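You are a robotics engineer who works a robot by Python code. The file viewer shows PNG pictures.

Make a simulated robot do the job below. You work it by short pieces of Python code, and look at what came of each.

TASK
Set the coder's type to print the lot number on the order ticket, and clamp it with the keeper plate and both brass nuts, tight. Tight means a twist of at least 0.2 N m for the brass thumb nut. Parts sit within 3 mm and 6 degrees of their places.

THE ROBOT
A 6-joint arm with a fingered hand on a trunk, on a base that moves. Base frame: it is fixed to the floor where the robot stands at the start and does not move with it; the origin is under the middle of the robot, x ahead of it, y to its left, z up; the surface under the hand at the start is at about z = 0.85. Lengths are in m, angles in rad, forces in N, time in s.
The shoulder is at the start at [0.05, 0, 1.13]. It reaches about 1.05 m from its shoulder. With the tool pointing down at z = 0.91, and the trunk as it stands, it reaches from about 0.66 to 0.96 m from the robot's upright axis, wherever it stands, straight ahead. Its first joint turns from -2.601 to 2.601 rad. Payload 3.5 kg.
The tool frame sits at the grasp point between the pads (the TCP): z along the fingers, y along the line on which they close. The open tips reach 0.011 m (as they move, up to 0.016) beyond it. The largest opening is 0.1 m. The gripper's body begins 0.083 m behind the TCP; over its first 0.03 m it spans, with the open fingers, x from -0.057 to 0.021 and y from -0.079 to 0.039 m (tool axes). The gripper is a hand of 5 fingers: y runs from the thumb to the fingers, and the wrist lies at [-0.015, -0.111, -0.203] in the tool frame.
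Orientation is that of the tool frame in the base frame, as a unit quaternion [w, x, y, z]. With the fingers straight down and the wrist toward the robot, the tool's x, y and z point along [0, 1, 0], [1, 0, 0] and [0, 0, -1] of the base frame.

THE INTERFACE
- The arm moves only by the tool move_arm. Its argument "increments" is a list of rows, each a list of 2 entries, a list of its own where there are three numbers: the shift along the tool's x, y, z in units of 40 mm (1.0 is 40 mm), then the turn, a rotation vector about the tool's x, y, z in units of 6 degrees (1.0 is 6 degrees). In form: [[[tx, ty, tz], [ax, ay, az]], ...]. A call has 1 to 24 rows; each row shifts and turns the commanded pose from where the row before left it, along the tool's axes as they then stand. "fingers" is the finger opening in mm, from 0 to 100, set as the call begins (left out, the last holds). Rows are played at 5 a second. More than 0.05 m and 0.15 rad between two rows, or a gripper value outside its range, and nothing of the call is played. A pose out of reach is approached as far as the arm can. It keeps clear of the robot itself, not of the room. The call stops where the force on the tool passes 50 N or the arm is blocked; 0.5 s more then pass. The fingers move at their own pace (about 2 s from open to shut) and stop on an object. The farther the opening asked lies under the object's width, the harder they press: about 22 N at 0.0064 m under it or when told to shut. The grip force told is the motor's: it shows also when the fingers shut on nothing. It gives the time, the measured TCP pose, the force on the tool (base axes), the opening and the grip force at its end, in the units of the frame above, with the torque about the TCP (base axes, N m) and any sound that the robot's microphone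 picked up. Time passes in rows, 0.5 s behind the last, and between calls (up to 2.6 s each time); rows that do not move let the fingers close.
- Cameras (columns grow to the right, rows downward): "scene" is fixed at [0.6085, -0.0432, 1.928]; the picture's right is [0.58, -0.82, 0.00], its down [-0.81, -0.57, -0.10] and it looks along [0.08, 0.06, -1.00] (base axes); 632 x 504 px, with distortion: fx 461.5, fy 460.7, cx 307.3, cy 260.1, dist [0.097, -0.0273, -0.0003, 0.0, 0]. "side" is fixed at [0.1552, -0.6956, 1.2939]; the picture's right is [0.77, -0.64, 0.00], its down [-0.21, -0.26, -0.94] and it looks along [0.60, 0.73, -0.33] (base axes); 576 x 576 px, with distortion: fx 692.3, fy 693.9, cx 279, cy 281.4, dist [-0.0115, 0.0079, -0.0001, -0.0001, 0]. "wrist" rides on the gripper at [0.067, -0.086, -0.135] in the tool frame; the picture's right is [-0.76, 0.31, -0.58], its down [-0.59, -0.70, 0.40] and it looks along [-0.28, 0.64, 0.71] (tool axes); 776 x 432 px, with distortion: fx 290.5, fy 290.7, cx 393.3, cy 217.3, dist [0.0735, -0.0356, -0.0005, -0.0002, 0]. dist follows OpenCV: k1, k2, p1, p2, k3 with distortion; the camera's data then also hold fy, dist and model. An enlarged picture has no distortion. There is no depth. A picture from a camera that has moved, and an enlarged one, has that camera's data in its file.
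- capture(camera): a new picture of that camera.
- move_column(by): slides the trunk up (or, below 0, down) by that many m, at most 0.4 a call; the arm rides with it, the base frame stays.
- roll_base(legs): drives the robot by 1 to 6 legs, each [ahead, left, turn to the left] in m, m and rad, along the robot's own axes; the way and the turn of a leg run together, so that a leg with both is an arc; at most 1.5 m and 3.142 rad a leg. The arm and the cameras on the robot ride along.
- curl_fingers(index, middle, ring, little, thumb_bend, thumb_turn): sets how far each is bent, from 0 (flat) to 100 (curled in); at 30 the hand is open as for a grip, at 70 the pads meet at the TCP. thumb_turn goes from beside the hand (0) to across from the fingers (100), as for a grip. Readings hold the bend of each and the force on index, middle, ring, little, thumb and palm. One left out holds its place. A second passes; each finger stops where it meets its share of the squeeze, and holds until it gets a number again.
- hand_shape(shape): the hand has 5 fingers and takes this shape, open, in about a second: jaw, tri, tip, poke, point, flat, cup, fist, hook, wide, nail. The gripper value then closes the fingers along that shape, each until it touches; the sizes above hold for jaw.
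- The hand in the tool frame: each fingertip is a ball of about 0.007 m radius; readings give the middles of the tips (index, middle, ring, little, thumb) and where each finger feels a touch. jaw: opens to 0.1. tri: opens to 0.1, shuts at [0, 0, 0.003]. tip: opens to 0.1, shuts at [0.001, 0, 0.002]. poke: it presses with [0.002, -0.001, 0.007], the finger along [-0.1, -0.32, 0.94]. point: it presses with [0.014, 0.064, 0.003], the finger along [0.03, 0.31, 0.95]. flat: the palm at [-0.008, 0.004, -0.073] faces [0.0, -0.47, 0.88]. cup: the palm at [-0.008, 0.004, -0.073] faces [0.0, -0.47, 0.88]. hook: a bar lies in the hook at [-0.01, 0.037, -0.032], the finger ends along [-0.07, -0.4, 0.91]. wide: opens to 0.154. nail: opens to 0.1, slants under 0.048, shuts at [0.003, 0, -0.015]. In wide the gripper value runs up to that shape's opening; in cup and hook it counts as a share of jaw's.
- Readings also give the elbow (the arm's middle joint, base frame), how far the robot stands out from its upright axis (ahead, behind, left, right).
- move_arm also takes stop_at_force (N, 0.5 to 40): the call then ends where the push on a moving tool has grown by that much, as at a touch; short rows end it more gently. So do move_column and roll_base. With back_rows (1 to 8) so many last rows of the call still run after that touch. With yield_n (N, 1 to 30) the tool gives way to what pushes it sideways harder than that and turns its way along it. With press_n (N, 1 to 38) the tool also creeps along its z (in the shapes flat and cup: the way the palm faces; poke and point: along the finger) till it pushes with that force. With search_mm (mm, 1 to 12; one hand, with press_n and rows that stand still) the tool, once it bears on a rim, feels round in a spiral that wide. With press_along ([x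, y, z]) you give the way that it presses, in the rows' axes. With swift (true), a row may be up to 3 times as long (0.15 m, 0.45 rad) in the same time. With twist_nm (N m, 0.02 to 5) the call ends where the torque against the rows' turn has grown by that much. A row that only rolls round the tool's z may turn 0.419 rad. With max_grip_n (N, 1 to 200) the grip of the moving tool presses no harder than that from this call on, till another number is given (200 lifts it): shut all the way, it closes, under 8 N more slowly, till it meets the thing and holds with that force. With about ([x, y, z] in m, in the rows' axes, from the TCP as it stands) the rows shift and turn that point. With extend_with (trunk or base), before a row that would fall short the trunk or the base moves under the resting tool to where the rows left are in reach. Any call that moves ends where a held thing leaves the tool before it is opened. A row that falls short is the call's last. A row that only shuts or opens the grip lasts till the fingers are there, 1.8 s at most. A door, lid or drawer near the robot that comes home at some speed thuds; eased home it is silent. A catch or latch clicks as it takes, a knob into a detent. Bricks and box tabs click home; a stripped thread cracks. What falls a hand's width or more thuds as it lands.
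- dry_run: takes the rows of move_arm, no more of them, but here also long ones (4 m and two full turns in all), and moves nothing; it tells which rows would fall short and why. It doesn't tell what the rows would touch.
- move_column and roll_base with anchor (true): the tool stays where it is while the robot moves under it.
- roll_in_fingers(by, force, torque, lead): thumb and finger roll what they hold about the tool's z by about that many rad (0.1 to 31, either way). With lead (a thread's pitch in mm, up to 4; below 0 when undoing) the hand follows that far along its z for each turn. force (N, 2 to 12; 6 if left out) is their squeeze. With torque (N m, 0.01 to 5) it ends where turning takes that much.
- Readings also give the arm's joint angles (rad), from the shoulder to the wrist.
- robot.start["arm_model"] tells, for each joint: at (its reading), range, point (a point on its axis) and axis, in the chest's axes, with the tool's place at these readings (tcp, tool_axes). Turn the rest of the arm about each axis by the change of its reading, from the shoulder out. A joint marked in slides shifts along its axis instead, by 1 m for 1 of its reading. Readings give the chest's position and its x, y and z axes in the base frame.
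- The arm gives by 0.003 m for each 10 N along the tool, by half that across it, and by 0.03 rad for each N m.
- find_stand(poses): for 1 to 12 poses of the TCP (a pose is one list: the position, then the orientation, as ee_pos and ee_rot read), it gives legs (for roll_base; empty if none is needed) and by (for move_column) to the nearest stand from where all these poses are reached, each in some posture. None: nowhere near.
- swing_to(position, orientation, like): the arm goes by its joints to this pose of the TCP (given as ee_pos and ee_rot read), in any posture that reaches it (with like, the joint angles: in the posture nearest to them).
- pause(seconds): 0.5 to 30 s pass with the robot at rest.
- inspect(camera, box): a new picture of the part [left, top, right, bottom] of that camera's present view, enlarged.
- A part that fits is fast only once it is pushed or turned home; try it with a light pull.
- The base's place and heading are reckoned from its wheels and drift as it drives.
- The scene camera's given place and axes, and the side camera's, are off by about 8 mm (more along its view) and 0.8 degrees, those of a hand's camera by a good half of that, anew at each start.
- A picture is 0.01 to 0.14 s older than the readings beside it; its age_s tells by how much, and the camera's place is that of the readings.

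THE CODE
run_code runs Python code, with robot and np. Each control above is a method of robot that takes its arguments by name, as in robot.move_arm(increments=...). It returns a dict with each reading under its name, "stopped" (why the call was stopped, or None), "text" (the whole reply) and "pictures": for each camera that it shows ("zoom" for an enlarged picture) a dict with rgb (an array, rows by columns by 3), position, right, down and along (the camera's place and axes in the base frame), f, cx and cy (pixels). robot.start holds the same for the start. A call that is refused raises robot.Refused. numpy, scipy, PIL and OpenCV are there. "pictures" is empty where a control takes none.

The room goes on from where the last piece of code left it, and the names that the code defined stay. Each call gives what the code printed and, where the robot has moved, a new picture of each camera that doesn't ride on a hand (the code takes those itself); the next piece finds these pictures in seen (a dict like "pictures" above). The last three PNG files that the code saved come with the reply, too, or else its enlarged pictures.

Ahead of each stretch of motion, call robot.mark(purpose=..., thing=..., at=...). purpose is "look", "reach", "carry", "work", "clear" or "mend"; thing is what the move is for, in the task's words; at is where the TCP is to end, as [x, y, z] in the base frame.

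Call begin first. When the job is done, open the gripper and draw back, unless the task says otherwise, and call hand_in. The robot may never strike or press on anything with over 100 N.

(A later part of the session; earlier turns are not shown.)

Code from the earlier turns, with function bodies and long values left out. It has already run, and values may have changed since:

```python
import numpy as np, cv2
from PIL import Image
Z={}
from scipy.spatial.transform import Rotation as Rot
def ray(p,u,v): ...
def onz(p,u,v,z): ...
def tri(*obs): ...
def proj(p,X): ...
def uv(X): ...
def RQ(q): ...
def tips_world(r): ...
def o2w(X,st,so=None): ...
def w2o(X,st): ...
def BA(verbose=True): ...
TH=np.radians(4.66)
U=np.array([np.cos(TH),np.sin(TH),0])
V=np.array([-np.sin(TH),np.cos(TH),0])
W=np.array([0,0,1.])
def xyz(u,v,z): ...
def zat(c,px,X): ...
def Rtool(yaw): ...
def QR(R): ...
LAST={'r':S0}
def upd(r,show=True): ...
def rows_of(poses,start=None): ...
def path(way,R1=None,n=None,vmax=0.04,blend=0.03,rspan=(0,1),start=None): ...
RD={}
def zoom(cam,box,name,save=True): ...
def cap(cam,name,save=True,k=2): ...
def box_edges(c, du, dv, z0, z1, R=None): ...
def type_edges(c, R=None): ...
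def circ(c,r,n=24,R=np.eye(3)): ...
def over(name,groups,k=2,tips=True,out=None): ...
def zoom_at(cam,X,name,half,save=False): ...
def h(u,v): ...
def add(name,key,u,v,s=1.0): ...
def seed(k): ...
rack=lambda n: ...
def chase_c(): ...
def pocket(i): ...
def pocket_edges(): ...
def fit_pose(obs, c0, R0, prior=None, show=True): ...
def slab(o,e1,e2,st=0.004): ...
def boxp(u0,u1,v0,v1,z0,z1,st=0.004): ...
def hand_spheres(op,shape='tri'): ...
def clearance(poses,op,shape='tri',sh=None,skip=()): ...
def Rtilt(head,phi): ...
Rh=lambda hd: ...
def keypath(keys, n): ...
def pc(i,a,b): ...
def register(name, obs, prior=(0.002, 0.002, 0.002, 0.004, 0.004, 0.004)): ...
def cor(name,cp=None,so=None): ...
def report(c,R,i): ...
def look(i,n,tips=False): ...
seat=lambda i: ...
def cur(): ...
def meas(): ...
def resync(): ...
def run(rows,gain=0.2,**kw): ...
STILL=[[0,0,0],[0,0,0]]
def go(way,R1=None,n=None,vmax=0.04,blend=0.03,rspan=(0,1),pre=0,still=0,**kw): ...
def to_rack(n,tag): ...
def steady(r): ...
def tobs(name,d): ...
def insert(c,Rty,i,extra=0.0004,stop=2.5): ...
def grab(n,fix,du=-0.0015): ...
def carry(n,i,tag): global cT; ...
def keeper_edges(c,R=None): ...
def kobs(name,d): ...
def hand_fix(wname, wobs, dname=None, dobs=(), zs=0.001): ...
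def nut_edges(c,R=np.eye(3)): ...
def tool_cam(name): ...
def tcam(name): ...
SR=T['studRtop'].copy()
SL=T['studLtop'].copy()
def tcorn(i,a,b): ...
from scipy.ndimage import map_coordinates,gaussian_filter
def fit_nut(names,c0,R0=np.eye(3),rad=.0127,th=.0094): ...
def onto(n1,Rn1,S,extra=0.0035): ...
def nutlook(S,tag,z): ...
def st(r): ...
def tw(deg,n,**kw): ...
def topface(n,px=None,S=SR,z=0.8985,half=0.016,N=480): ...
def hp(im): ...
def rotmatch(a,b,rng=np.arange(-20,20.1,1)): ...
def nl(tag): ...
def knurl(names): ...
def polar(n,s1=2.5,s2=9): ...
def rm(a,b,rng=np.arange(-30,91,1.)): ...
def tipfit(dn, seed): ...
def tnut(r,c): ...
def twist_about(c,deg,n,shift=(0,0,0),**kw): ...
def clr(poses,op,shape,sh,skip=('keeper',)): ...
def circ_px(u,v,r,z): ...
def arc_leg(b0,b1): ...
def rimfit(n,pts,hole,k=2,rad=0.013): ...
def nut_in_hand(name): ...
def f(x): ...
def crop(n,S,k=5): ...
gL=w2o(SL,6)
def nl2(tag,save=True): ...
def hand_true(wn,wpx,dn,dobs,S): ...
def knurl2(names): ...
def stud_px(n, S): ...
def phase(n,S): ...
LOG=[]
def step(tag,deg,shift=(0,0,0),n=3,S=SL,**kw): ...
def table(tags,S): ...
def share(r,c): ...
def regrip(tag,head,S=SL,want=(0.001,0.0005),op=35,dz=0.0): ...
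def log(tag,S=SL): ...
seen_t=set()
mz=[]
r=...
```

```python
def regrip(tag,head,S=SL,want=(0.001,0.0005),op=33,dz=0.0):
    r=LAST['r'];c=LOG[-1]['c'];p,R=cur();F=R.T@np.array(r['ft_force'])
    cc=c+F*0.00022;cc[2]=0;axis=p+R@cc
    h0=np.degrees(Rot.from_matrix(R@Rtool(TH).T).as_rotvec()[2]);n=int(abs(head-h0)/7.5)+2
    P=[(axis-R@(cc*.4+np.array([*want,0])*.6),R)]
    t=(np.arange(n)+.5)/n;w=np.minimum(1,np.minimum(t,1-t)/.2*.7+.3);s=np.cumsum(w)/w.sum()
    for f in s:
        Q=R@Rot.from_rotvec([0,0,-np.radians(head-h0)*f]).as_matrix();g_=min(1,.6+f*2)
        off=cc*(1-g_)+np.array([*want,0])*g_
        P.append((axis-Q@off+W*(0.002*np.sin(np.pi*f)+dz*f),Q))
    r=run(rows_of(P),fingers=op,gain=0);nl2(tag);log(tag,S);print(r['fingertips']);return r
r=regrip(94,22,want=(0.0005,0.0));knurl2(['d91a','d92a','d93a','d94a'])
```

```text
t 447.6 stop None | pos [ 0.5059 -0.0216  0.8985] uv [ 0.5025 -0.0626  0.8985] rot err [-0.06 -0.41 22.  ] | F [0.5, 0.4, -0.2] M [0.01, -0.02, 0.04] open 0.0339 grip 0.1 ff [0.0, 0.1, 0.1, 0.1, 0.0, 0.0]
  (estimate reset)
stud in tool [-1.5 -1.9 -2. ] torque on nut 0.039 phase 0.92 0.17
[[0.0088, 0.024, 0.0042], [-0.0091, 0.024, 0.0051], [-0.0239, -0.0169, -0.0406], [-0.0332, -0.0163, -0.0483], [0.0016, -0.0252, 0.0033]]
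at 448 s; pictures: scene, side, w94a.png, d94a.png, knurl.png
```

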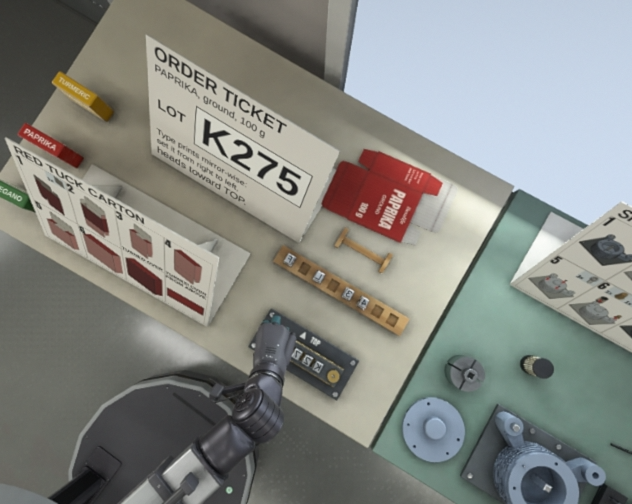

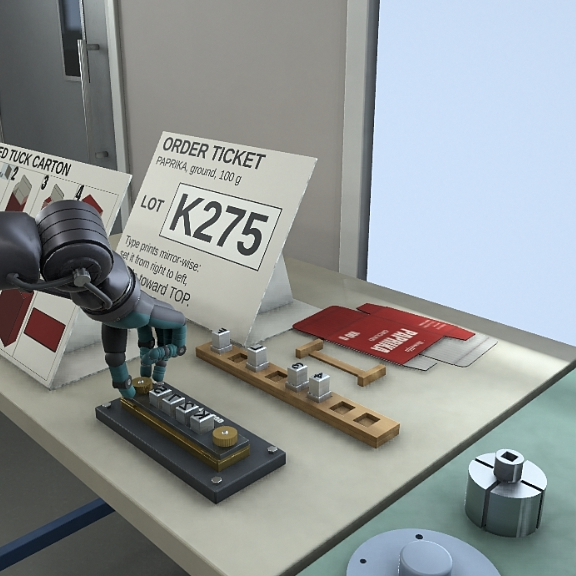

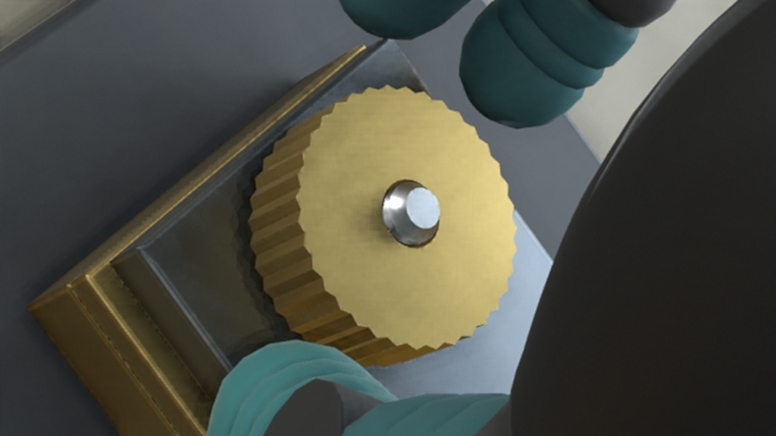

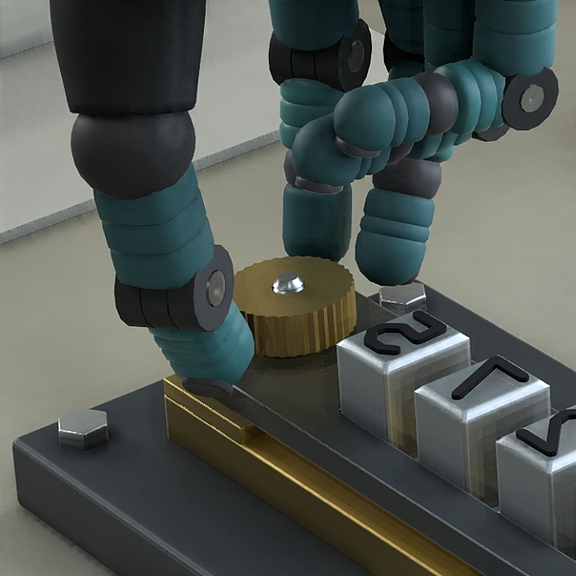

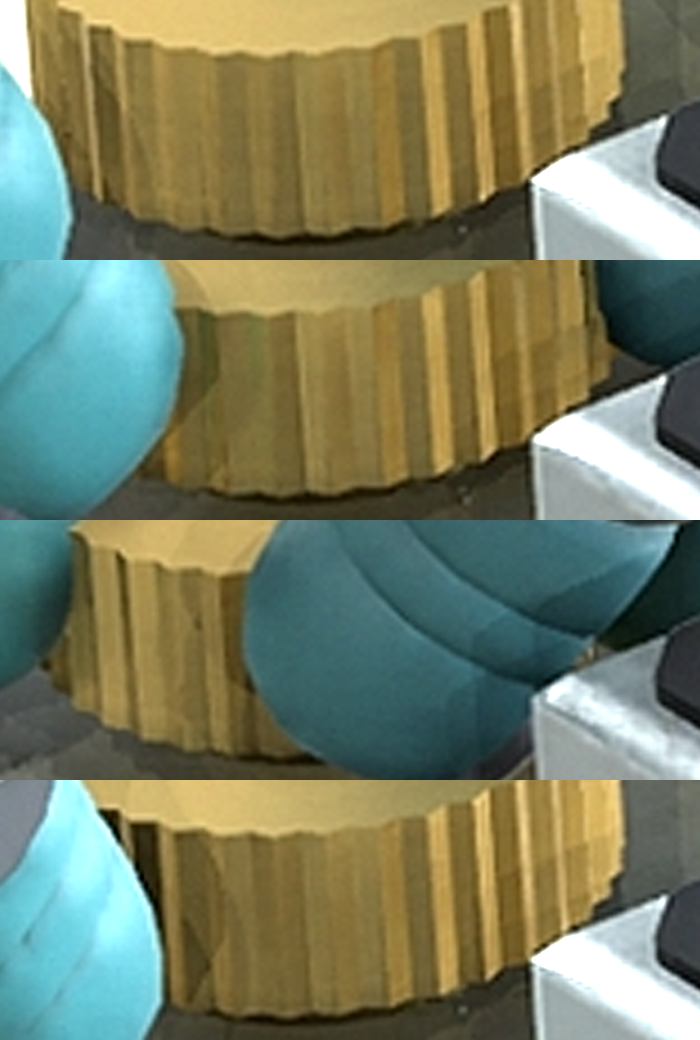

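```python
c=hand_true('w94a',(423,207),'d94a',[([-0.009,0.0240,0.0042],(388,252)),([0.0088,0.024,0.004],(316,228))],SL)
d=c-np.array([0.0003,0.0003,-0.0021]);print((1000*d).round(2))
r=run([[list(map(float,d/0.04)),[0,0,0]]],gain=0)
r=run([STILL]*7,fingers=0,gain=0);st(r)
def steer(tag0,steps,S=SL,deg=6,Fx0=2.5,Fy0=8,goal=0.27,c0=(0.0003,0.0003,0)):
    c=np.array(c0,float) if c0 is not None else LOG[-1]['c'];tq=[]
    for k in range(steps):
        r=LAST['r'];R=RQ(r['ee_rot']);F=R.T@np.array(r['ft_force'])
        sh=[np.clip((F[0]-Fx0)/5,-1.2,1.2)/1000,np.clip((F[1]-Fy0)/4,-1.6,1.2)/1000,0]
        cc=np.array([c[0],c[1],0])+F*0.0002;cc[2]=0
        Q=Rot.from_rotvec([0,0,np.radians(deg/2)]).as_matrix();t=cc-Q@cc+np.array(sh)/2
        rows=[[list(map(float,t/0.04)),[0,0,deg/12]]]*2
        r=robot.move_arm(increments=rows);upd(r,False);resync()
        tag=f'{tag0}_{k}';nl2(tag,save=False) if S is SL else nl1(tag)
        ph,amp,px=phase(f'w{tag}a',S);c=onz(tcam(f'w{tag}a'),*px,-0.002);LOG.append(dict(tag=tag,c=c,t=tnut(r,c),ph=ph))
        table((tag,),S);share(r,c);print('   stud',(1000*c[:2]).round(1),'touch z',[t_[2] if t_ else None for t_ in(r['touch'][0],r['touch'][1],r['touch'][4])],'thumb',r['fingertips'][4])
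        tq.append(LOG[-1]['t'])
        if r['stopped'] or r['fingertips'][4][0]-c[0]>0.006 or (len(tq)>1 and np.mean(tq[-2:])>goal): break
steer(95,5)
Image.fromarray(Z[f"w{LOG[-1]['tag']}a"]['rgb']).save('last.png')
```

```text
w94a TCP uv [ 0.4949 -0.0603  0.9002] stud in tool [-2.1  -0.5  -0.28] [-1.2  0.7 -0.9 -0.9 -1.9  4.1]
[-2.4  -0.8   1.82]
t 448.4 stop None | pos [ 0.5069 -0.0251  0.8975] uv [ 0.5032 -0.0662  0.8975] rot err [-0.06 -0.41 21.74] | F [0.5, -0.1, 0.1] M [-0.01, 0.0, 0.03] open 0.0339 grip 0.1 ff [0.0, 0.1, 0.1, 0.0, 0.0, 0.0]
  reading - estimate mm [ 0.5 -1.   0.8]
t 451.7 stop None | pos [ 0.5099 -0.0299  0.8963] uv [ 0.5058 -0.0712  0.8963] rot err [-0.47 -0.51 21.49] | F [7.0, -13.4, 0.4] M [-0.07, -0.1, -0.09] open 0.0093 grip 21.9 ff [13.1, 12.6, 0.1, 0.0, 16.8, 0.1]
  (estimate reset)
tips [[0.0078, 0.0123, 0.0036], [-0.0077, 0.0016, 0.0018], [-0.0006, -0.0139, 0.0006]] 
touch [[0.0097, 0.0108, 0.0031], [-0.0038, 0.004, 0.0071], None, None, [0.0005, -0.0104, 0.0016]] bend [66.0, 72.0, 100.0, 100.0, 65.0, 100.0]
95_0 452.6 hand cw -15.9 phase 6.11 tq -0.107 idx/mid/thumb (tip,touch,rad) [(56, 55, np.float64(13.0)), (154, 141, np.float64(14.8)), (42, 37, np.float64(14.6))] ff [17.8, 6.6, 15.0] grip 22.4 op 0.0093
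F tool [-10.5   2.2  -0.5] tangential idx/mid/thumb [-3.2 -3.  -2.3]
   stud [4.9 0.2] touch z [0.0041, 0.0057, -0.0001] thumb [-0.0029, -0.0121, -0.0002]
95_1 453.5 hand cw -9.9 phase 7.38 tq 0.128 idx/mid/thumb (tip,touch,rad) [(75, 74, np.float64(12.7)), (189, 186, np.float64(18.3)), (39, 34, np.float64(14.7))] ff [21.9, 20.4, 18.9] grip 22.1 op 0.0047
F tool [-13.3   8.    0.2] tangential idx/mid/thumb [  8.2  22.7 -20.7]
   stud [7.  0.2] touch z [0.0019, 0.0026, 0.0019] thumb [-0.0027, -0.0109, 0.0006]
95_2 454.2 hand cw -3.9 phase 1.31 tq 0.01 idx/mid/thumb (tip,touch,rad) [(101, 98, np.float64(13.0)), (197, 197, np.float64(19.3)), (44, 39, np.float64(14.9))] ff [16.0, 0.1, 20.6] grip 22.4 op 0.0033
F tool [-10.5   5.7   0.3] tangential idx/mid/thumb [  0.4  19.9 -19.5]
   stud [7.8 0.6] touch z [0.0031, None, 0.0] thumb [-0.0023, -0.0104, 0.0008]
95_3 455.0 hand cw 2.5 phase 7.96 tq -0.147 idx/mid/thumb (tip,touch,rad) [(88, 89, np.float64(13.4)), (200, 200, np.float64(20.8)), (36, 28, np.float64(14.4))] ff [20.4, 0.0, 16.3] grip 22.0 op 0.0002
F tool [-14.9   8.8  -0.4] tangential idx/mid/thumb [ -7.1   7.3 -11.9]
   stud [10.4  0.1] touch z [0.0028, None, 0.0006] thumb [-0.0015, -0.0079, 0.0012]
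95_4 455.8 hand cw 8.0 phase 1.53 tq 0.002 idx/mid/thumb (tip,touch,rad) [(125, 123, np.float64(13.0)), (207, 207, np.float64(22.0)), (40, 36, np.float64(14.5))] ff [14.4, 0.0, 16.7] grip 21.9 op 0.0032
F tool [-11.8   7.3  -1. ] tangential idx/mid/thumb [  1.   35.4 -36.1]
   stud [11.5  0.7] touch z [0.0022, None, 0.0] thumb [-0.0008, -0.007, -0.0003]
at 456 s; pictures: scene, side, last.png
```

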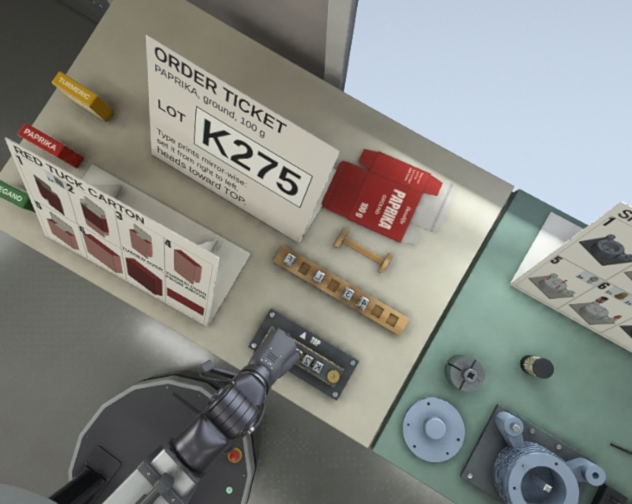

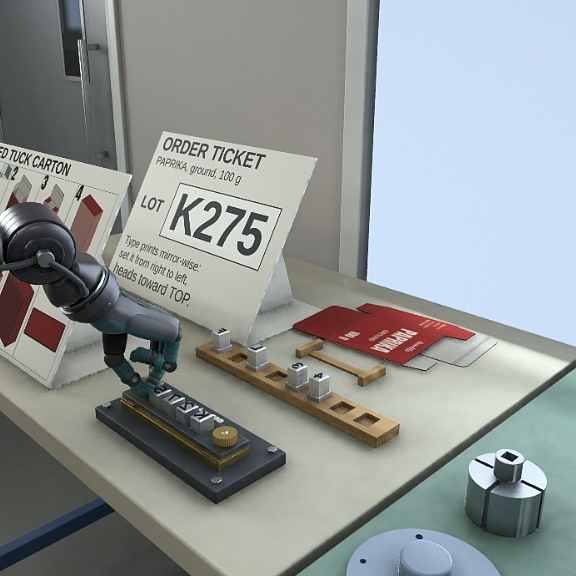

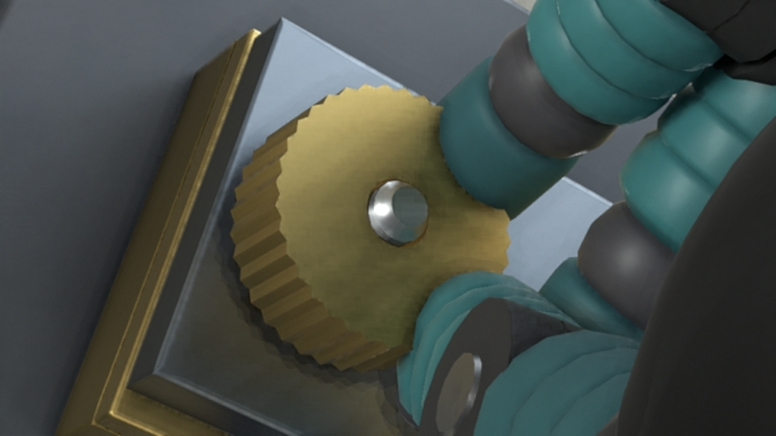

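```python
print(LAST['r']['text'])
ims=[Z[f'w95_{k}a']['rgb'][:,150:650] for k in range(5)]+[Z['w94a']['rgb'][:,150:650]]
Image.fromarray(np.vstack([np.hstack([ims[5]]+ims[:2]),np.hstack(ims[2:5])])).save('wseq.png')
ims=[Z[f'd95_{k}a']['rgb'][130:450,90:490] for k in range(5)]+[Z['d94a']['rgb'][130:450,90:490]]
Image.fromarray(np.vstack([np.hstack([ims[5]]+ims[:2]),np.hstack(ims[2:5])])).resize((1800,960),Image.LANCZOS).save('dseq.png')
knurl2(['d94a']+[f'd95_{k}a' for k in range(5)])
```

```text
time_s: 455.8
ee_pos: [0.5049, -0.0365, 0.897]
ee_rot: [0.004, 0.727, 0.686, 0.002]
ft_force: [6.6, -12.2, 1.1]
wrist_torque: [-0.01, -0.02, -0.09]
opening: 0.0032
gripper_force: 21.9
shape: tri
bend: [66.0, 76.0, 100.0, 100.0, 67.0, 100.0]
finger forces: [14.4, 0.0, 0.1, 0.1, 16.7, 0.1]
fingertips: [[0.0056, 0.0123, 0.003], [-0.0094, -0.0063, 0.0001], [-0.0228, -0.0189, -0.0561], [-0.0309, -0.0168, -0.0632], [-0.0008, -0.007, -0.0003]]
touch: [[0.0069, 0.0105, 0.0022], -, -, -, [-0.0018, -0.0063, 0.0]]
joint angles: [0.154, 1.508, 0.0, 0.012, 0.086, -0.857, -0.147]
elbow: [0.2925, -0.0266, 1.1085]
joints allow a turn about the tool's z of: [2.269, -2.269]
trunk travel left (down, up): [-0.625, 0.085]
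robot x, y, heading: [-0.1428, 0.0369, -0.021]
stands out: [0.69, 0.352, 0.31, 0.311]
chest position: [-0.1432, 0.0389, 1.1301]
chest axes: [[0.9999, -0.017, 0.0001], [0.017, 0.9999, 0.0007], [-0.0001, -0.0007, 1.0]]
at 456 s; pictures: wseq.png, dseq.png, knurl.png
```

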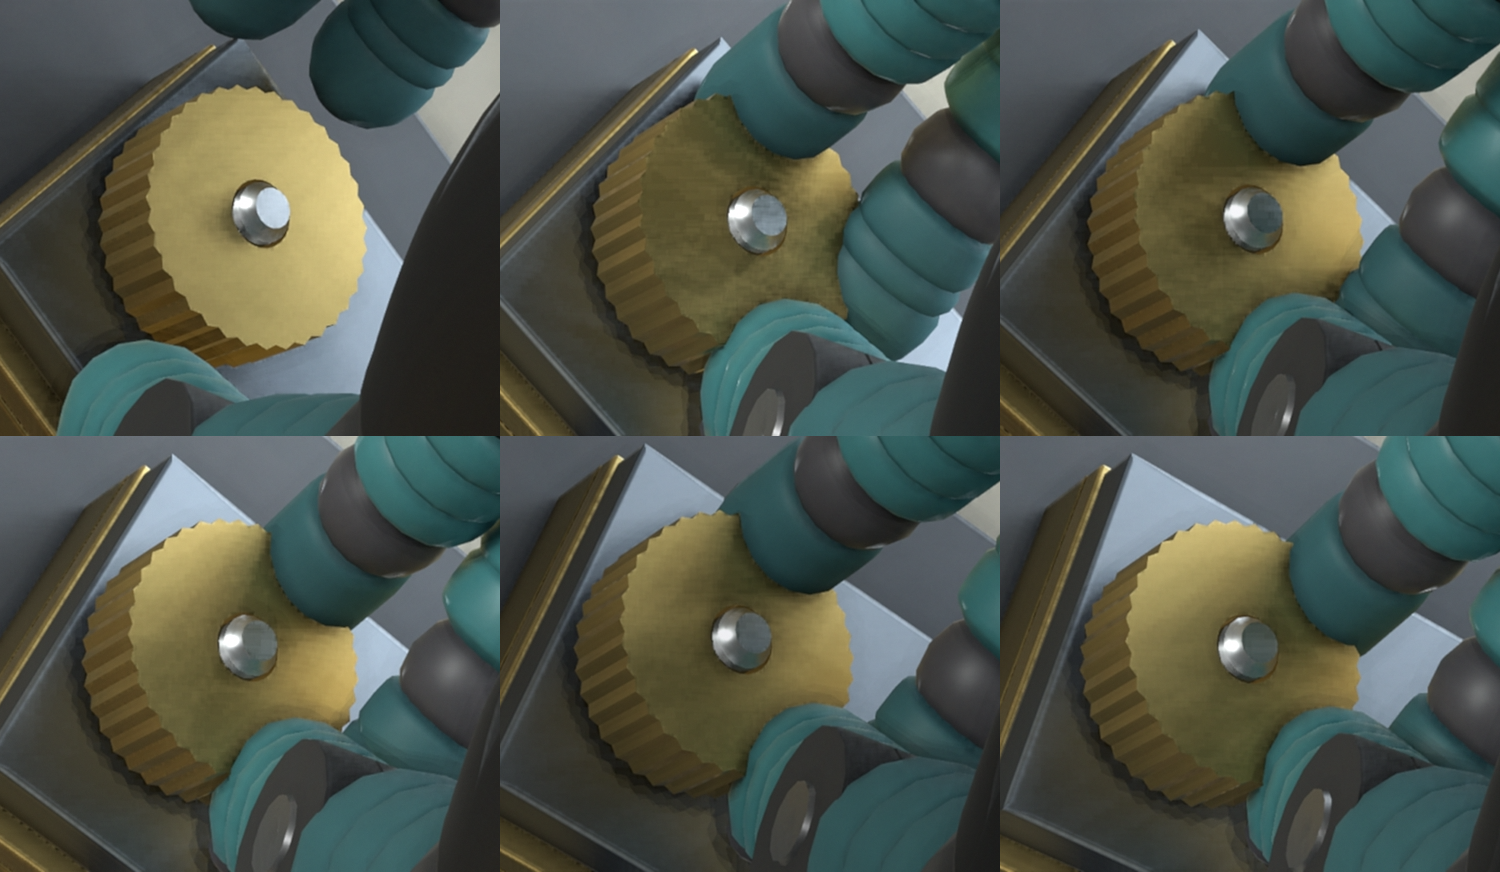

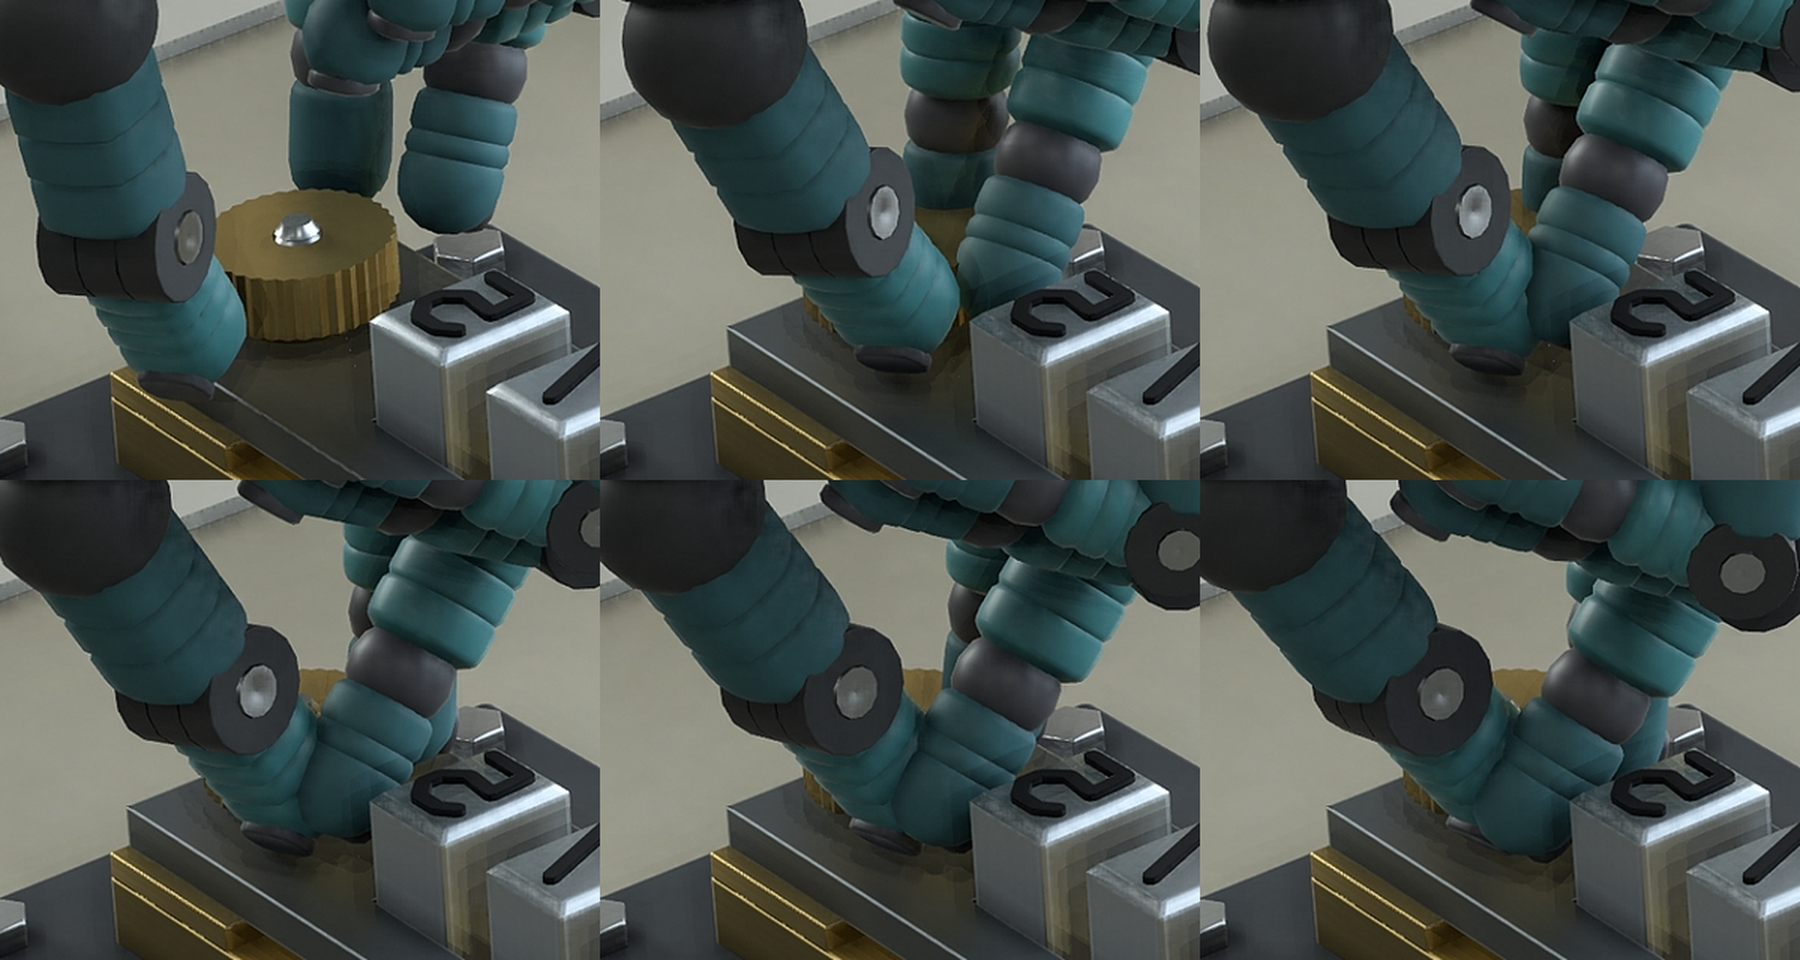

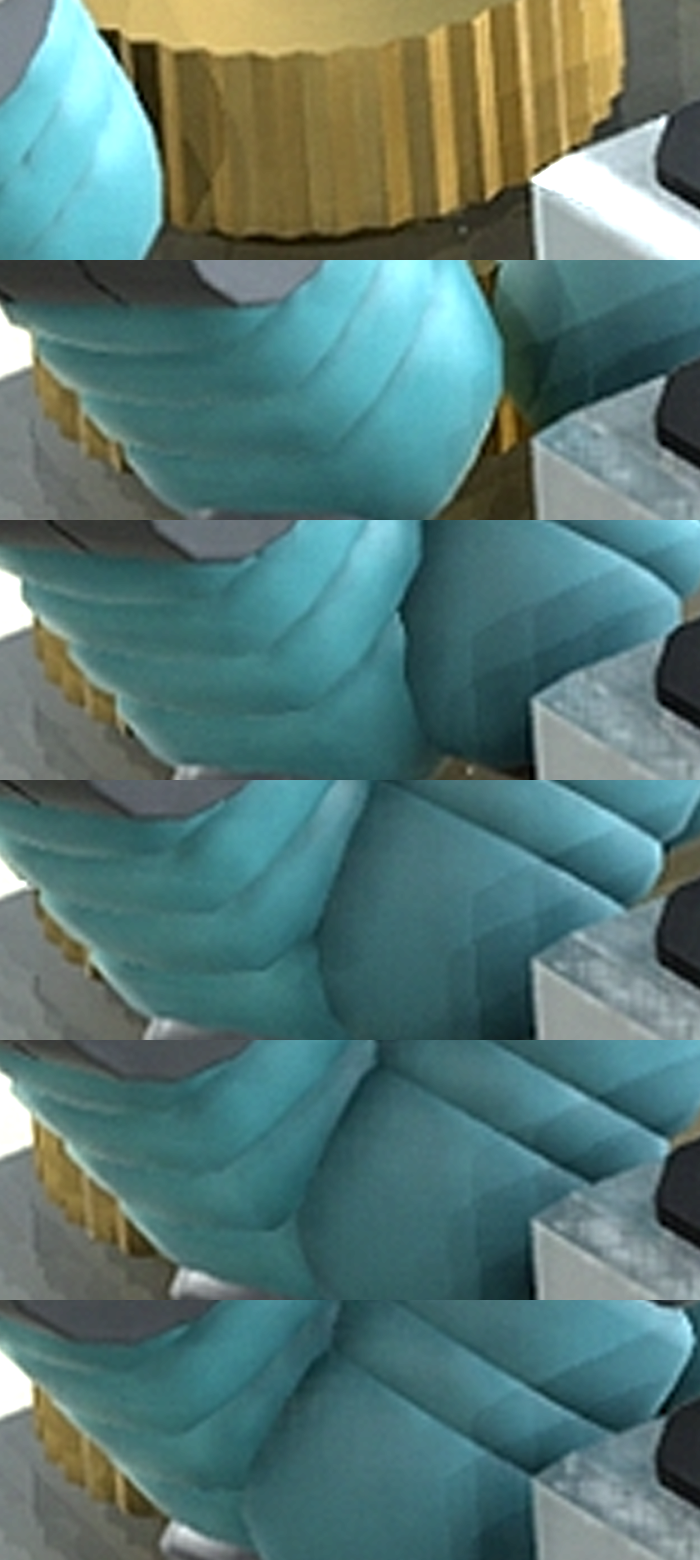

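```python
robot.mark(purpose='mend',thing='second brass thumb nut',at=list(map(float,gL)))
r=LAST['r'];c=LOG[-1]['c'];p,R=cur();F=R.T@np.array(r['ft_force'])
cc=c+F*0.00022;cc[2]=0;axis=p+R@cc;h0=-8.0
P=[(p,R),(p+R@cc*.5+W*0.001,R)]
for f in (0.1,0.3,0.55,0.8,0.95,1):
    Q=R@Rot.from_rotvec([0,0,-np.radians(26)*f]).as_matrix();P.append((axis+W*0.0015,Q))
r=run(rows_of(P),fingers=36,gain=0);nl2(96);log(96);print(r['fingertips'])
def nuts(tag):
    zoom_at('side',SL-W*0.005,f'd{tag}b',48,save=False);zoom_at('side',SR-W*0.005,f'd{tag}c',48,save=False)
    Image.fromarray(np.clip(np.vstack([np.hstack([crop('d75b',SL),crop('d94a',SL)])[100:420],np.hstack([crop(f'd{tag}b',SL),crop(f'd{tag}c',SR)])[100:]])*1.4,0,255).astype(np.uint8)).save('nuts.png')
nuts(96)
```

```text
t 459.0 stop None | pos [ 0.5059 -0.023   0.8986] uv [ 0.5024 -0.064   0.8986] rot err [-0.32 -0.18 17.93] | F [0.9, 0.1, -0.6] M [0.05, 0.0, 0.03] open 0.0371 grip 0.0 ff [0.0, 0.0, 0.1, 0.0, 0.0, 0.0]
  (estimate reset)
stud in tool [-1.5 -1.4 -2. ] torque on nut 0.028 phase 5.01 0.17
[[0.0088, 0.025, 0.0039], [-0.0086, 0.0249, 0.0044], [-0.0237, -0.0171, -0.0421], [-0.0327, -0.0159, -0.0483], [0.0001, -0.0257, 0.0026]]
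at 459 s; pictures: scene, side, w96a.png, d96a.png, nuts.png
```

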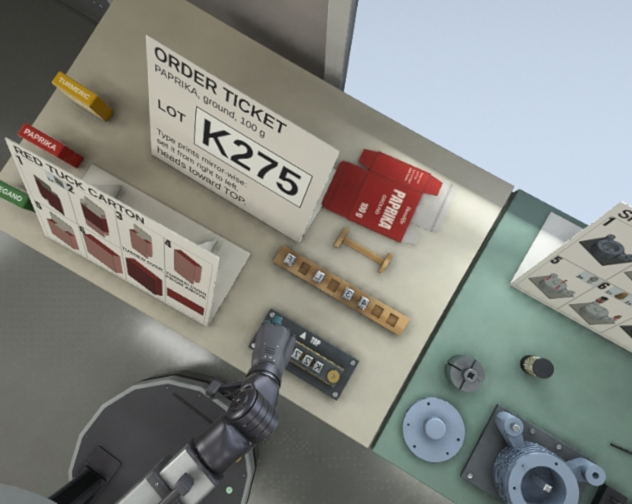

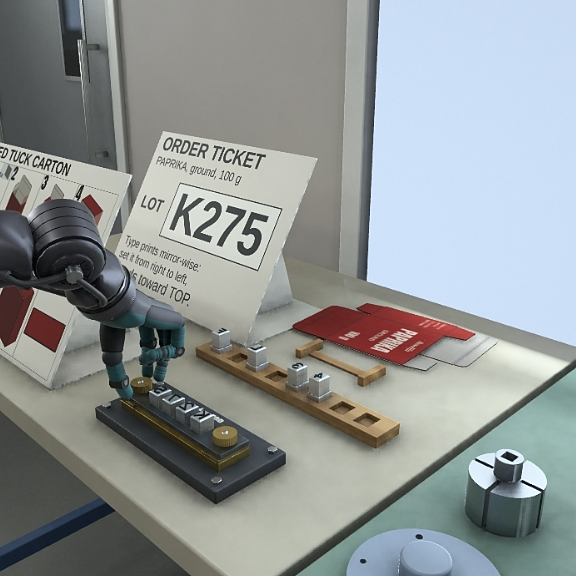

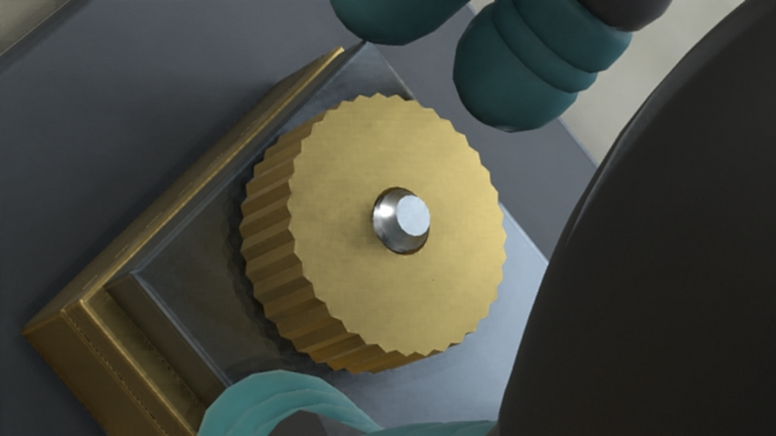

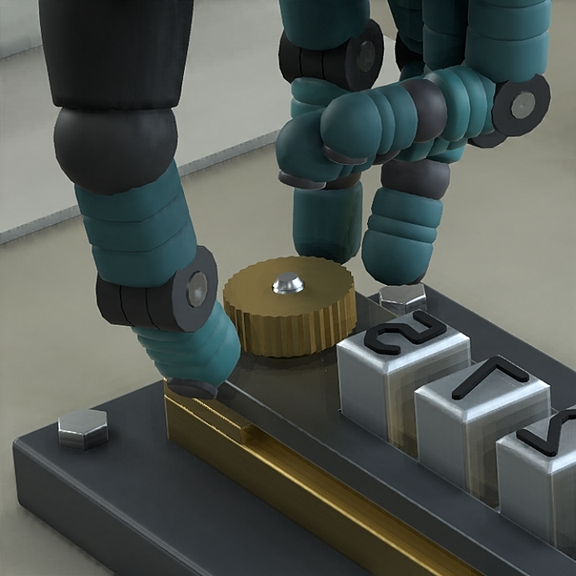

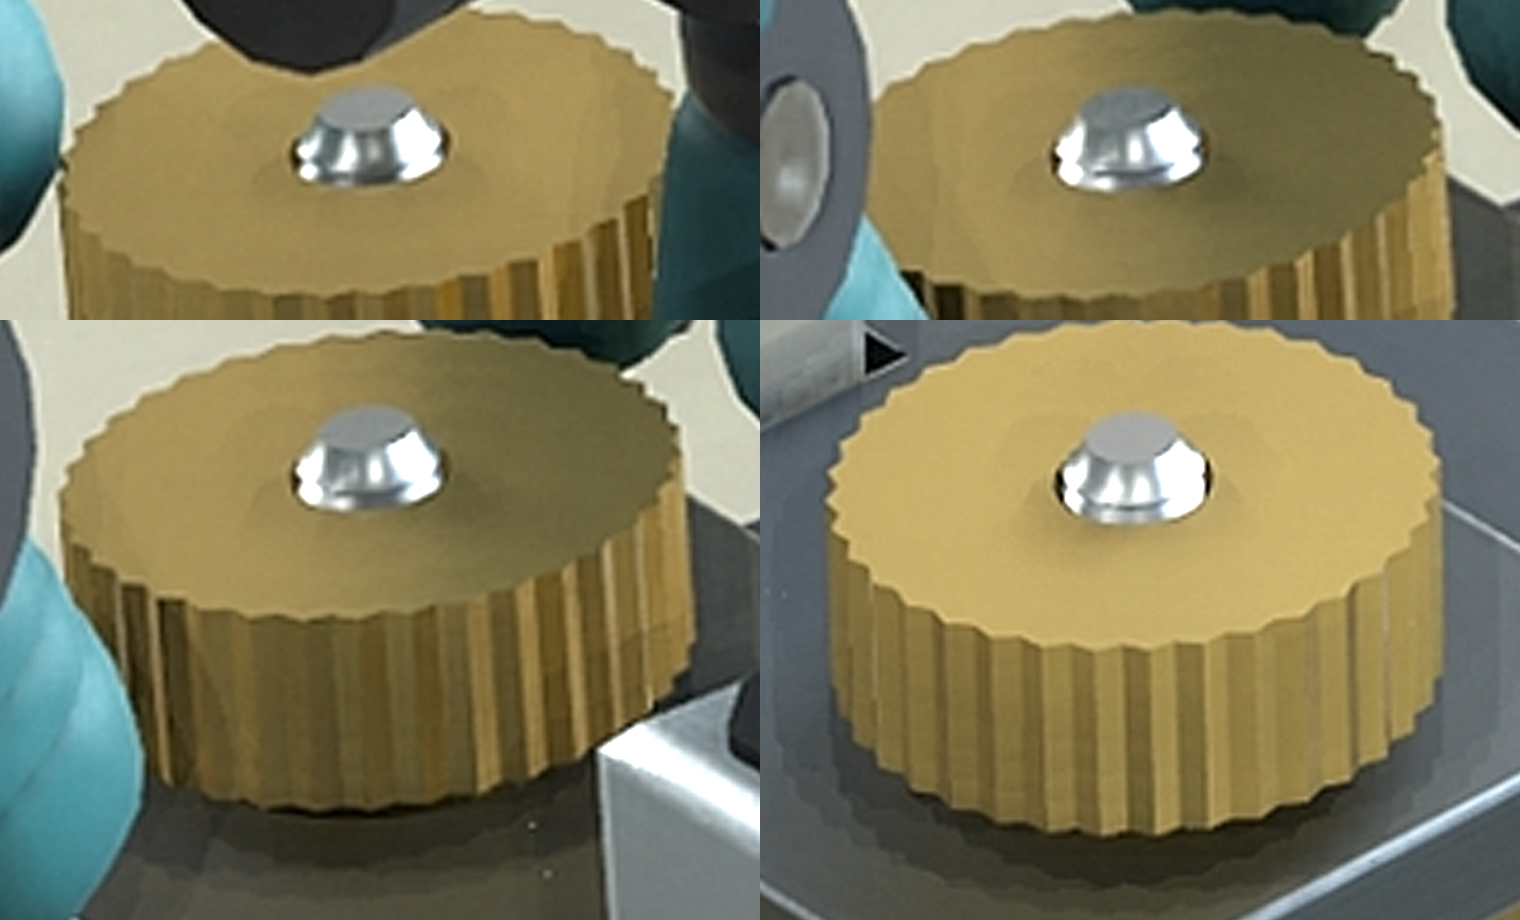

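```python
def height(n,S):
    c=cor(n);im=Z[n]['rgb'].astype(np.float32);out=[]
    vd=c['position']-S;a0=np.arctan2(vd@V,vd@U)
    zs=np.arange(-0.0034,-0.0007,0.00001)
    for rad,angs,kind in((0.00335,a0+np.radians(np.arange(-45,45.1,3)),'hole'),(0.0128,a0+np.pi+np.radians(np.arange(5,65,0.5)),'far')):
        P=S+rad*(np.cos(angs)[:,None,None]*U+np.sin(angs)[:,None,None]*V)+zs[None,:,None]*W
        q=proj(c,P.reshape(-1,3)).reshape(len(angs),len(zs),2)
        s=np.stack([map_coordinates(im[...,k],[q[...,1],q[...,0]],order=3) for k in range(3)],2)
        if kind=='hole':
            g_=np.gradient(gaussian_filter(s[...,2].mean(0),4));g_[zs>-0.0015]=0;j=g_.argmax();w=np.clip(g_-0.5*g_[j],0,None)*(abs(zs-zs[j])<.0004)
            out.append(round(float((w*zs).sum()/w.sum()*1000),3))
        else:
            lo,hi=s[:,:20].mean(1),s[:,-20:].mean(1);ok=(lo[:,0]-lo[:,2]>25)&(hi[:,0]-hi[:,2]<20)&(hi[:,1]-hi[:,0]<6)
            d=hi-lo;f=((s-lo[:,None])*d[:,None]).sum(2)/(d*d).sum(1)[:,None]
            out.append((round(float((zs[-1]-f.sum(1)*.00001)[ok].mean()*1000),3) if ok.sum()>20 else None,int(ok.sum())))
    return out
for n in ['d75a','d75b']+[f'd{k}a' for k in(76,77,78,79,80,81,82,83,84,85,86,87,88,89,90,91,92,93,94,96)]+['d96b']:
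    print(n,height(n,SL))
print()
for n in ['d42a','d45a']+[f'd{k}a' for k in(46,47,48,50,51,53,54,55,58,59,61,63,64,65)]+['d75c','d96c']: print(n,height(n,SR))
```

```text
d75a [-1.556, (-1.615, 91)]
d75b [-1.548, (-1.609, 91)]
d76a [-1.579, (-1.554, 107)]
d77a [-1.57, (None, 0)]
d78a [-1.57, (None, 12)]
d79a [-1.572, (-1.493, 64)]
d80a [-1.571, (-1.504, 110)]
d81a [-1.569, (-1.513, 110)]
d82a [-1.555, (-1.526, 110)]
d83a [-1.557, (-1.52, 108)]
d84a [-1.881, (-1.577, 107)]
d85a [-1.607, (-1.57, 107)]
d86a [-1.606, (-1.556, 40)]
d87a [-1.591, (-1.56, 94)]
d88a [-1.596, (-1.608, 105)]
d89a [-1.609, (-1.612, 105)]
d90a [-1.591, (-1.614, 103)]
d91a [-1.639, (-1.617, 120)]
d92a [-1.607, (-1.578, 87)]
d93a [-1.878, (-1.653, 107)]
d94a [-1.648, (-1.64, 107)]
d96a [-1.644, (-1.615, 120)]
d96b [-1.64, (-1.625, 120)]

d42a [-2.002, (-1.915, 88)]
d45a [-2.026, (-1.942, 104)]
d46a [-2.039, (-1.934, 101)]
d47a [-2.013, (-1.909, 88)]
d48a [-2.059, (None, 1)]
d50a [-2.05, (-1.969, 25)]
d51a [-2.016, (-1.925, 61)]
d53a [-2.015, (-1.888, 62)]
d54a [-1.98, (-2.035, 37)]
d55a [-2.003, (-1.914, 90)]
d58a [-1.994, (-1.87, 84)]
d59a [-1.999, (-1.913, 97)]
d61a [-2.028, (-1.989, 34)]
d63a [-2.03, (-1.921, 45)]
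d64a [-1.996, (-2.04, 23)]
d65a [-2.024, (-1.949, 90)]
d75c [-2.042, (-1.986, 74)]
d96c [-2.004, (-1.989, 87)]
at 459 s; pictures: none, as the robot has not moved
```

```python
def phase2(n,S,a0=35,a1=125,z=0.8985):
    px=stud_px(n,S);c=cor(n);C=onz(c,*px,S[2]);C[2]=z
    hd=np.degrees(Rot.from_matrix(RQ(RD[n]['ee_rot'])@Rtool(TH).T).as_rotvec()[2])
    an=np.radians(np.arange(hd+a0,hd+a1,.25));rr_=np.arange(.0112,.0146,.00002)
    P=C+rr_[None,:,None]*(np.cos(an)[:,None,None]*U+np.sin(an)[:,None,None]*V)
    q=proj(c,P.reshape(-1,3)).reshape(len(an),len(rr_),2).astype(np.float32)
    s=cv2.remap(Z[n]['rgb'].astype(np.float32),q[...,0],q[...,1],cv2.INTER_LINEAR)
    y=np.clip(((s[...,0]-s[...,2])/(s.sum(2)+20)-.03)/.10,0,1).sum(1)*.02
    y=y-gaussian_filter(y,20,mode='nearest');w=np.hanning(len(y))
    zc=(y*w*np.exp(-36j*an)).sum()/w.sum()
    return round(float(np.degrees(np.angle(zc))/36%10),2),round(float(abs(zc)*2),2)
ims=[]
for n in['w91a','w92a','w93a','w94a']+[f'w95_{k}a' for k in range(5)]+['w96a']:
    print(n,phase2(n,SL,85,150,0.8891),phase(n,SL)[:2],np.round(stud_px(n,SL)))
```

```text
w91a (5.94, 0.16) (2.46, 0.17) [410. 214.]
w92a (4.24, 0.17) (2.88, 0.17) [404. 204.]
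w93a (4.44, 0.19) (2.39, 0.13) [398. 212.]
w94a (3.92, 0.15) (0.92, 0.17) [422. 212.]
w95_0a (0.84, 0.18) (6.11, 0.16) [420. 220.]
w95_1a (9.67, 0.22) (7.38, 0.08) [414. 218.]
w95_2a (9.98, 0.18) (1.31, 0.07) [410. 210.]
w95_3a (9.11, 0.21) (7.96, 0.07) [404. 202.]
w95_4a (8.06, 0.2) (1.53, 0.07) [410. 209.]
w96a (8.85, 0.17) (5.01, 0.17) [412. 220.]
at 459 s; pictures: none, as the robot has not moved
```

```python
nl2(97);log(97)
r=LAST['r'];print({k:r[k] for k in r if k not in('pictures','text')})
print(uv(SL),uv(SR),uv(gL) if np.ndim(gL)==1 else gL)
```

```text
stud in tool [-1.5 -1.4 -2. ] torque on nut 0.028 phase 5.0 0.17
{'stopped': None, 'time_s': 459.0, 'ee_pos': [0.5059, -0.023, 0.8986], 'ee_rot': [0.003, 0.555, 0.832, -0.001], 'ft_force': [0.9, 0.1, -0.6], 'wrist_torque': [0.05, 0.0, 0.03], 'opening': 0.0371, 'gripper_force': 0.0, 'shape': 'tri', 'bend': [56.0, 56.0, 94.0, 96.0, 55.0, 100.0], 'finger forces': [0.0, 0.0, 0.1, 0.0, 0.0, 0.0], 'fingertips': [[0.0088, 0.025, 0.0039], [-0.0086, 0.0249, 0.0044], [-0.0237, -0.0171, -0.0421], [-0.0327, -0.0159, -0.0483], [0.0001, -0.0257, 0.0026]], 'joint angles': [0.216, 1.515, 0.0, 0.035, 0.428, -1.007, -0.764], 'elbow': [0.3149, -0.0568, 1.1061], "joints allow a turn about the tool's z of": [2.793, -1.745], 'trunk travel left (down, up)': [-0.625, 0.085], 'robot x, y, heading': [-0.1428, 0.0369, -0.021], 'stands out': [0.71, 0.352, 0.31, 0.311], 'chest position': [-0.1417, 0.0407, 1.1302], 'chest axes': [[0.9999, -0.0168, 0.0007], [0.0168, 0.9999, -0.0005], [-0.0007, 0.0005, 1.0]]}
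[ 0.4953 -0.0625  0.9005] [ 0.4952 -0.218   0.9005] [ 0.5011 -0.065   0.8987]
at 459 s; pictures: w97a.png, d97a.png
```

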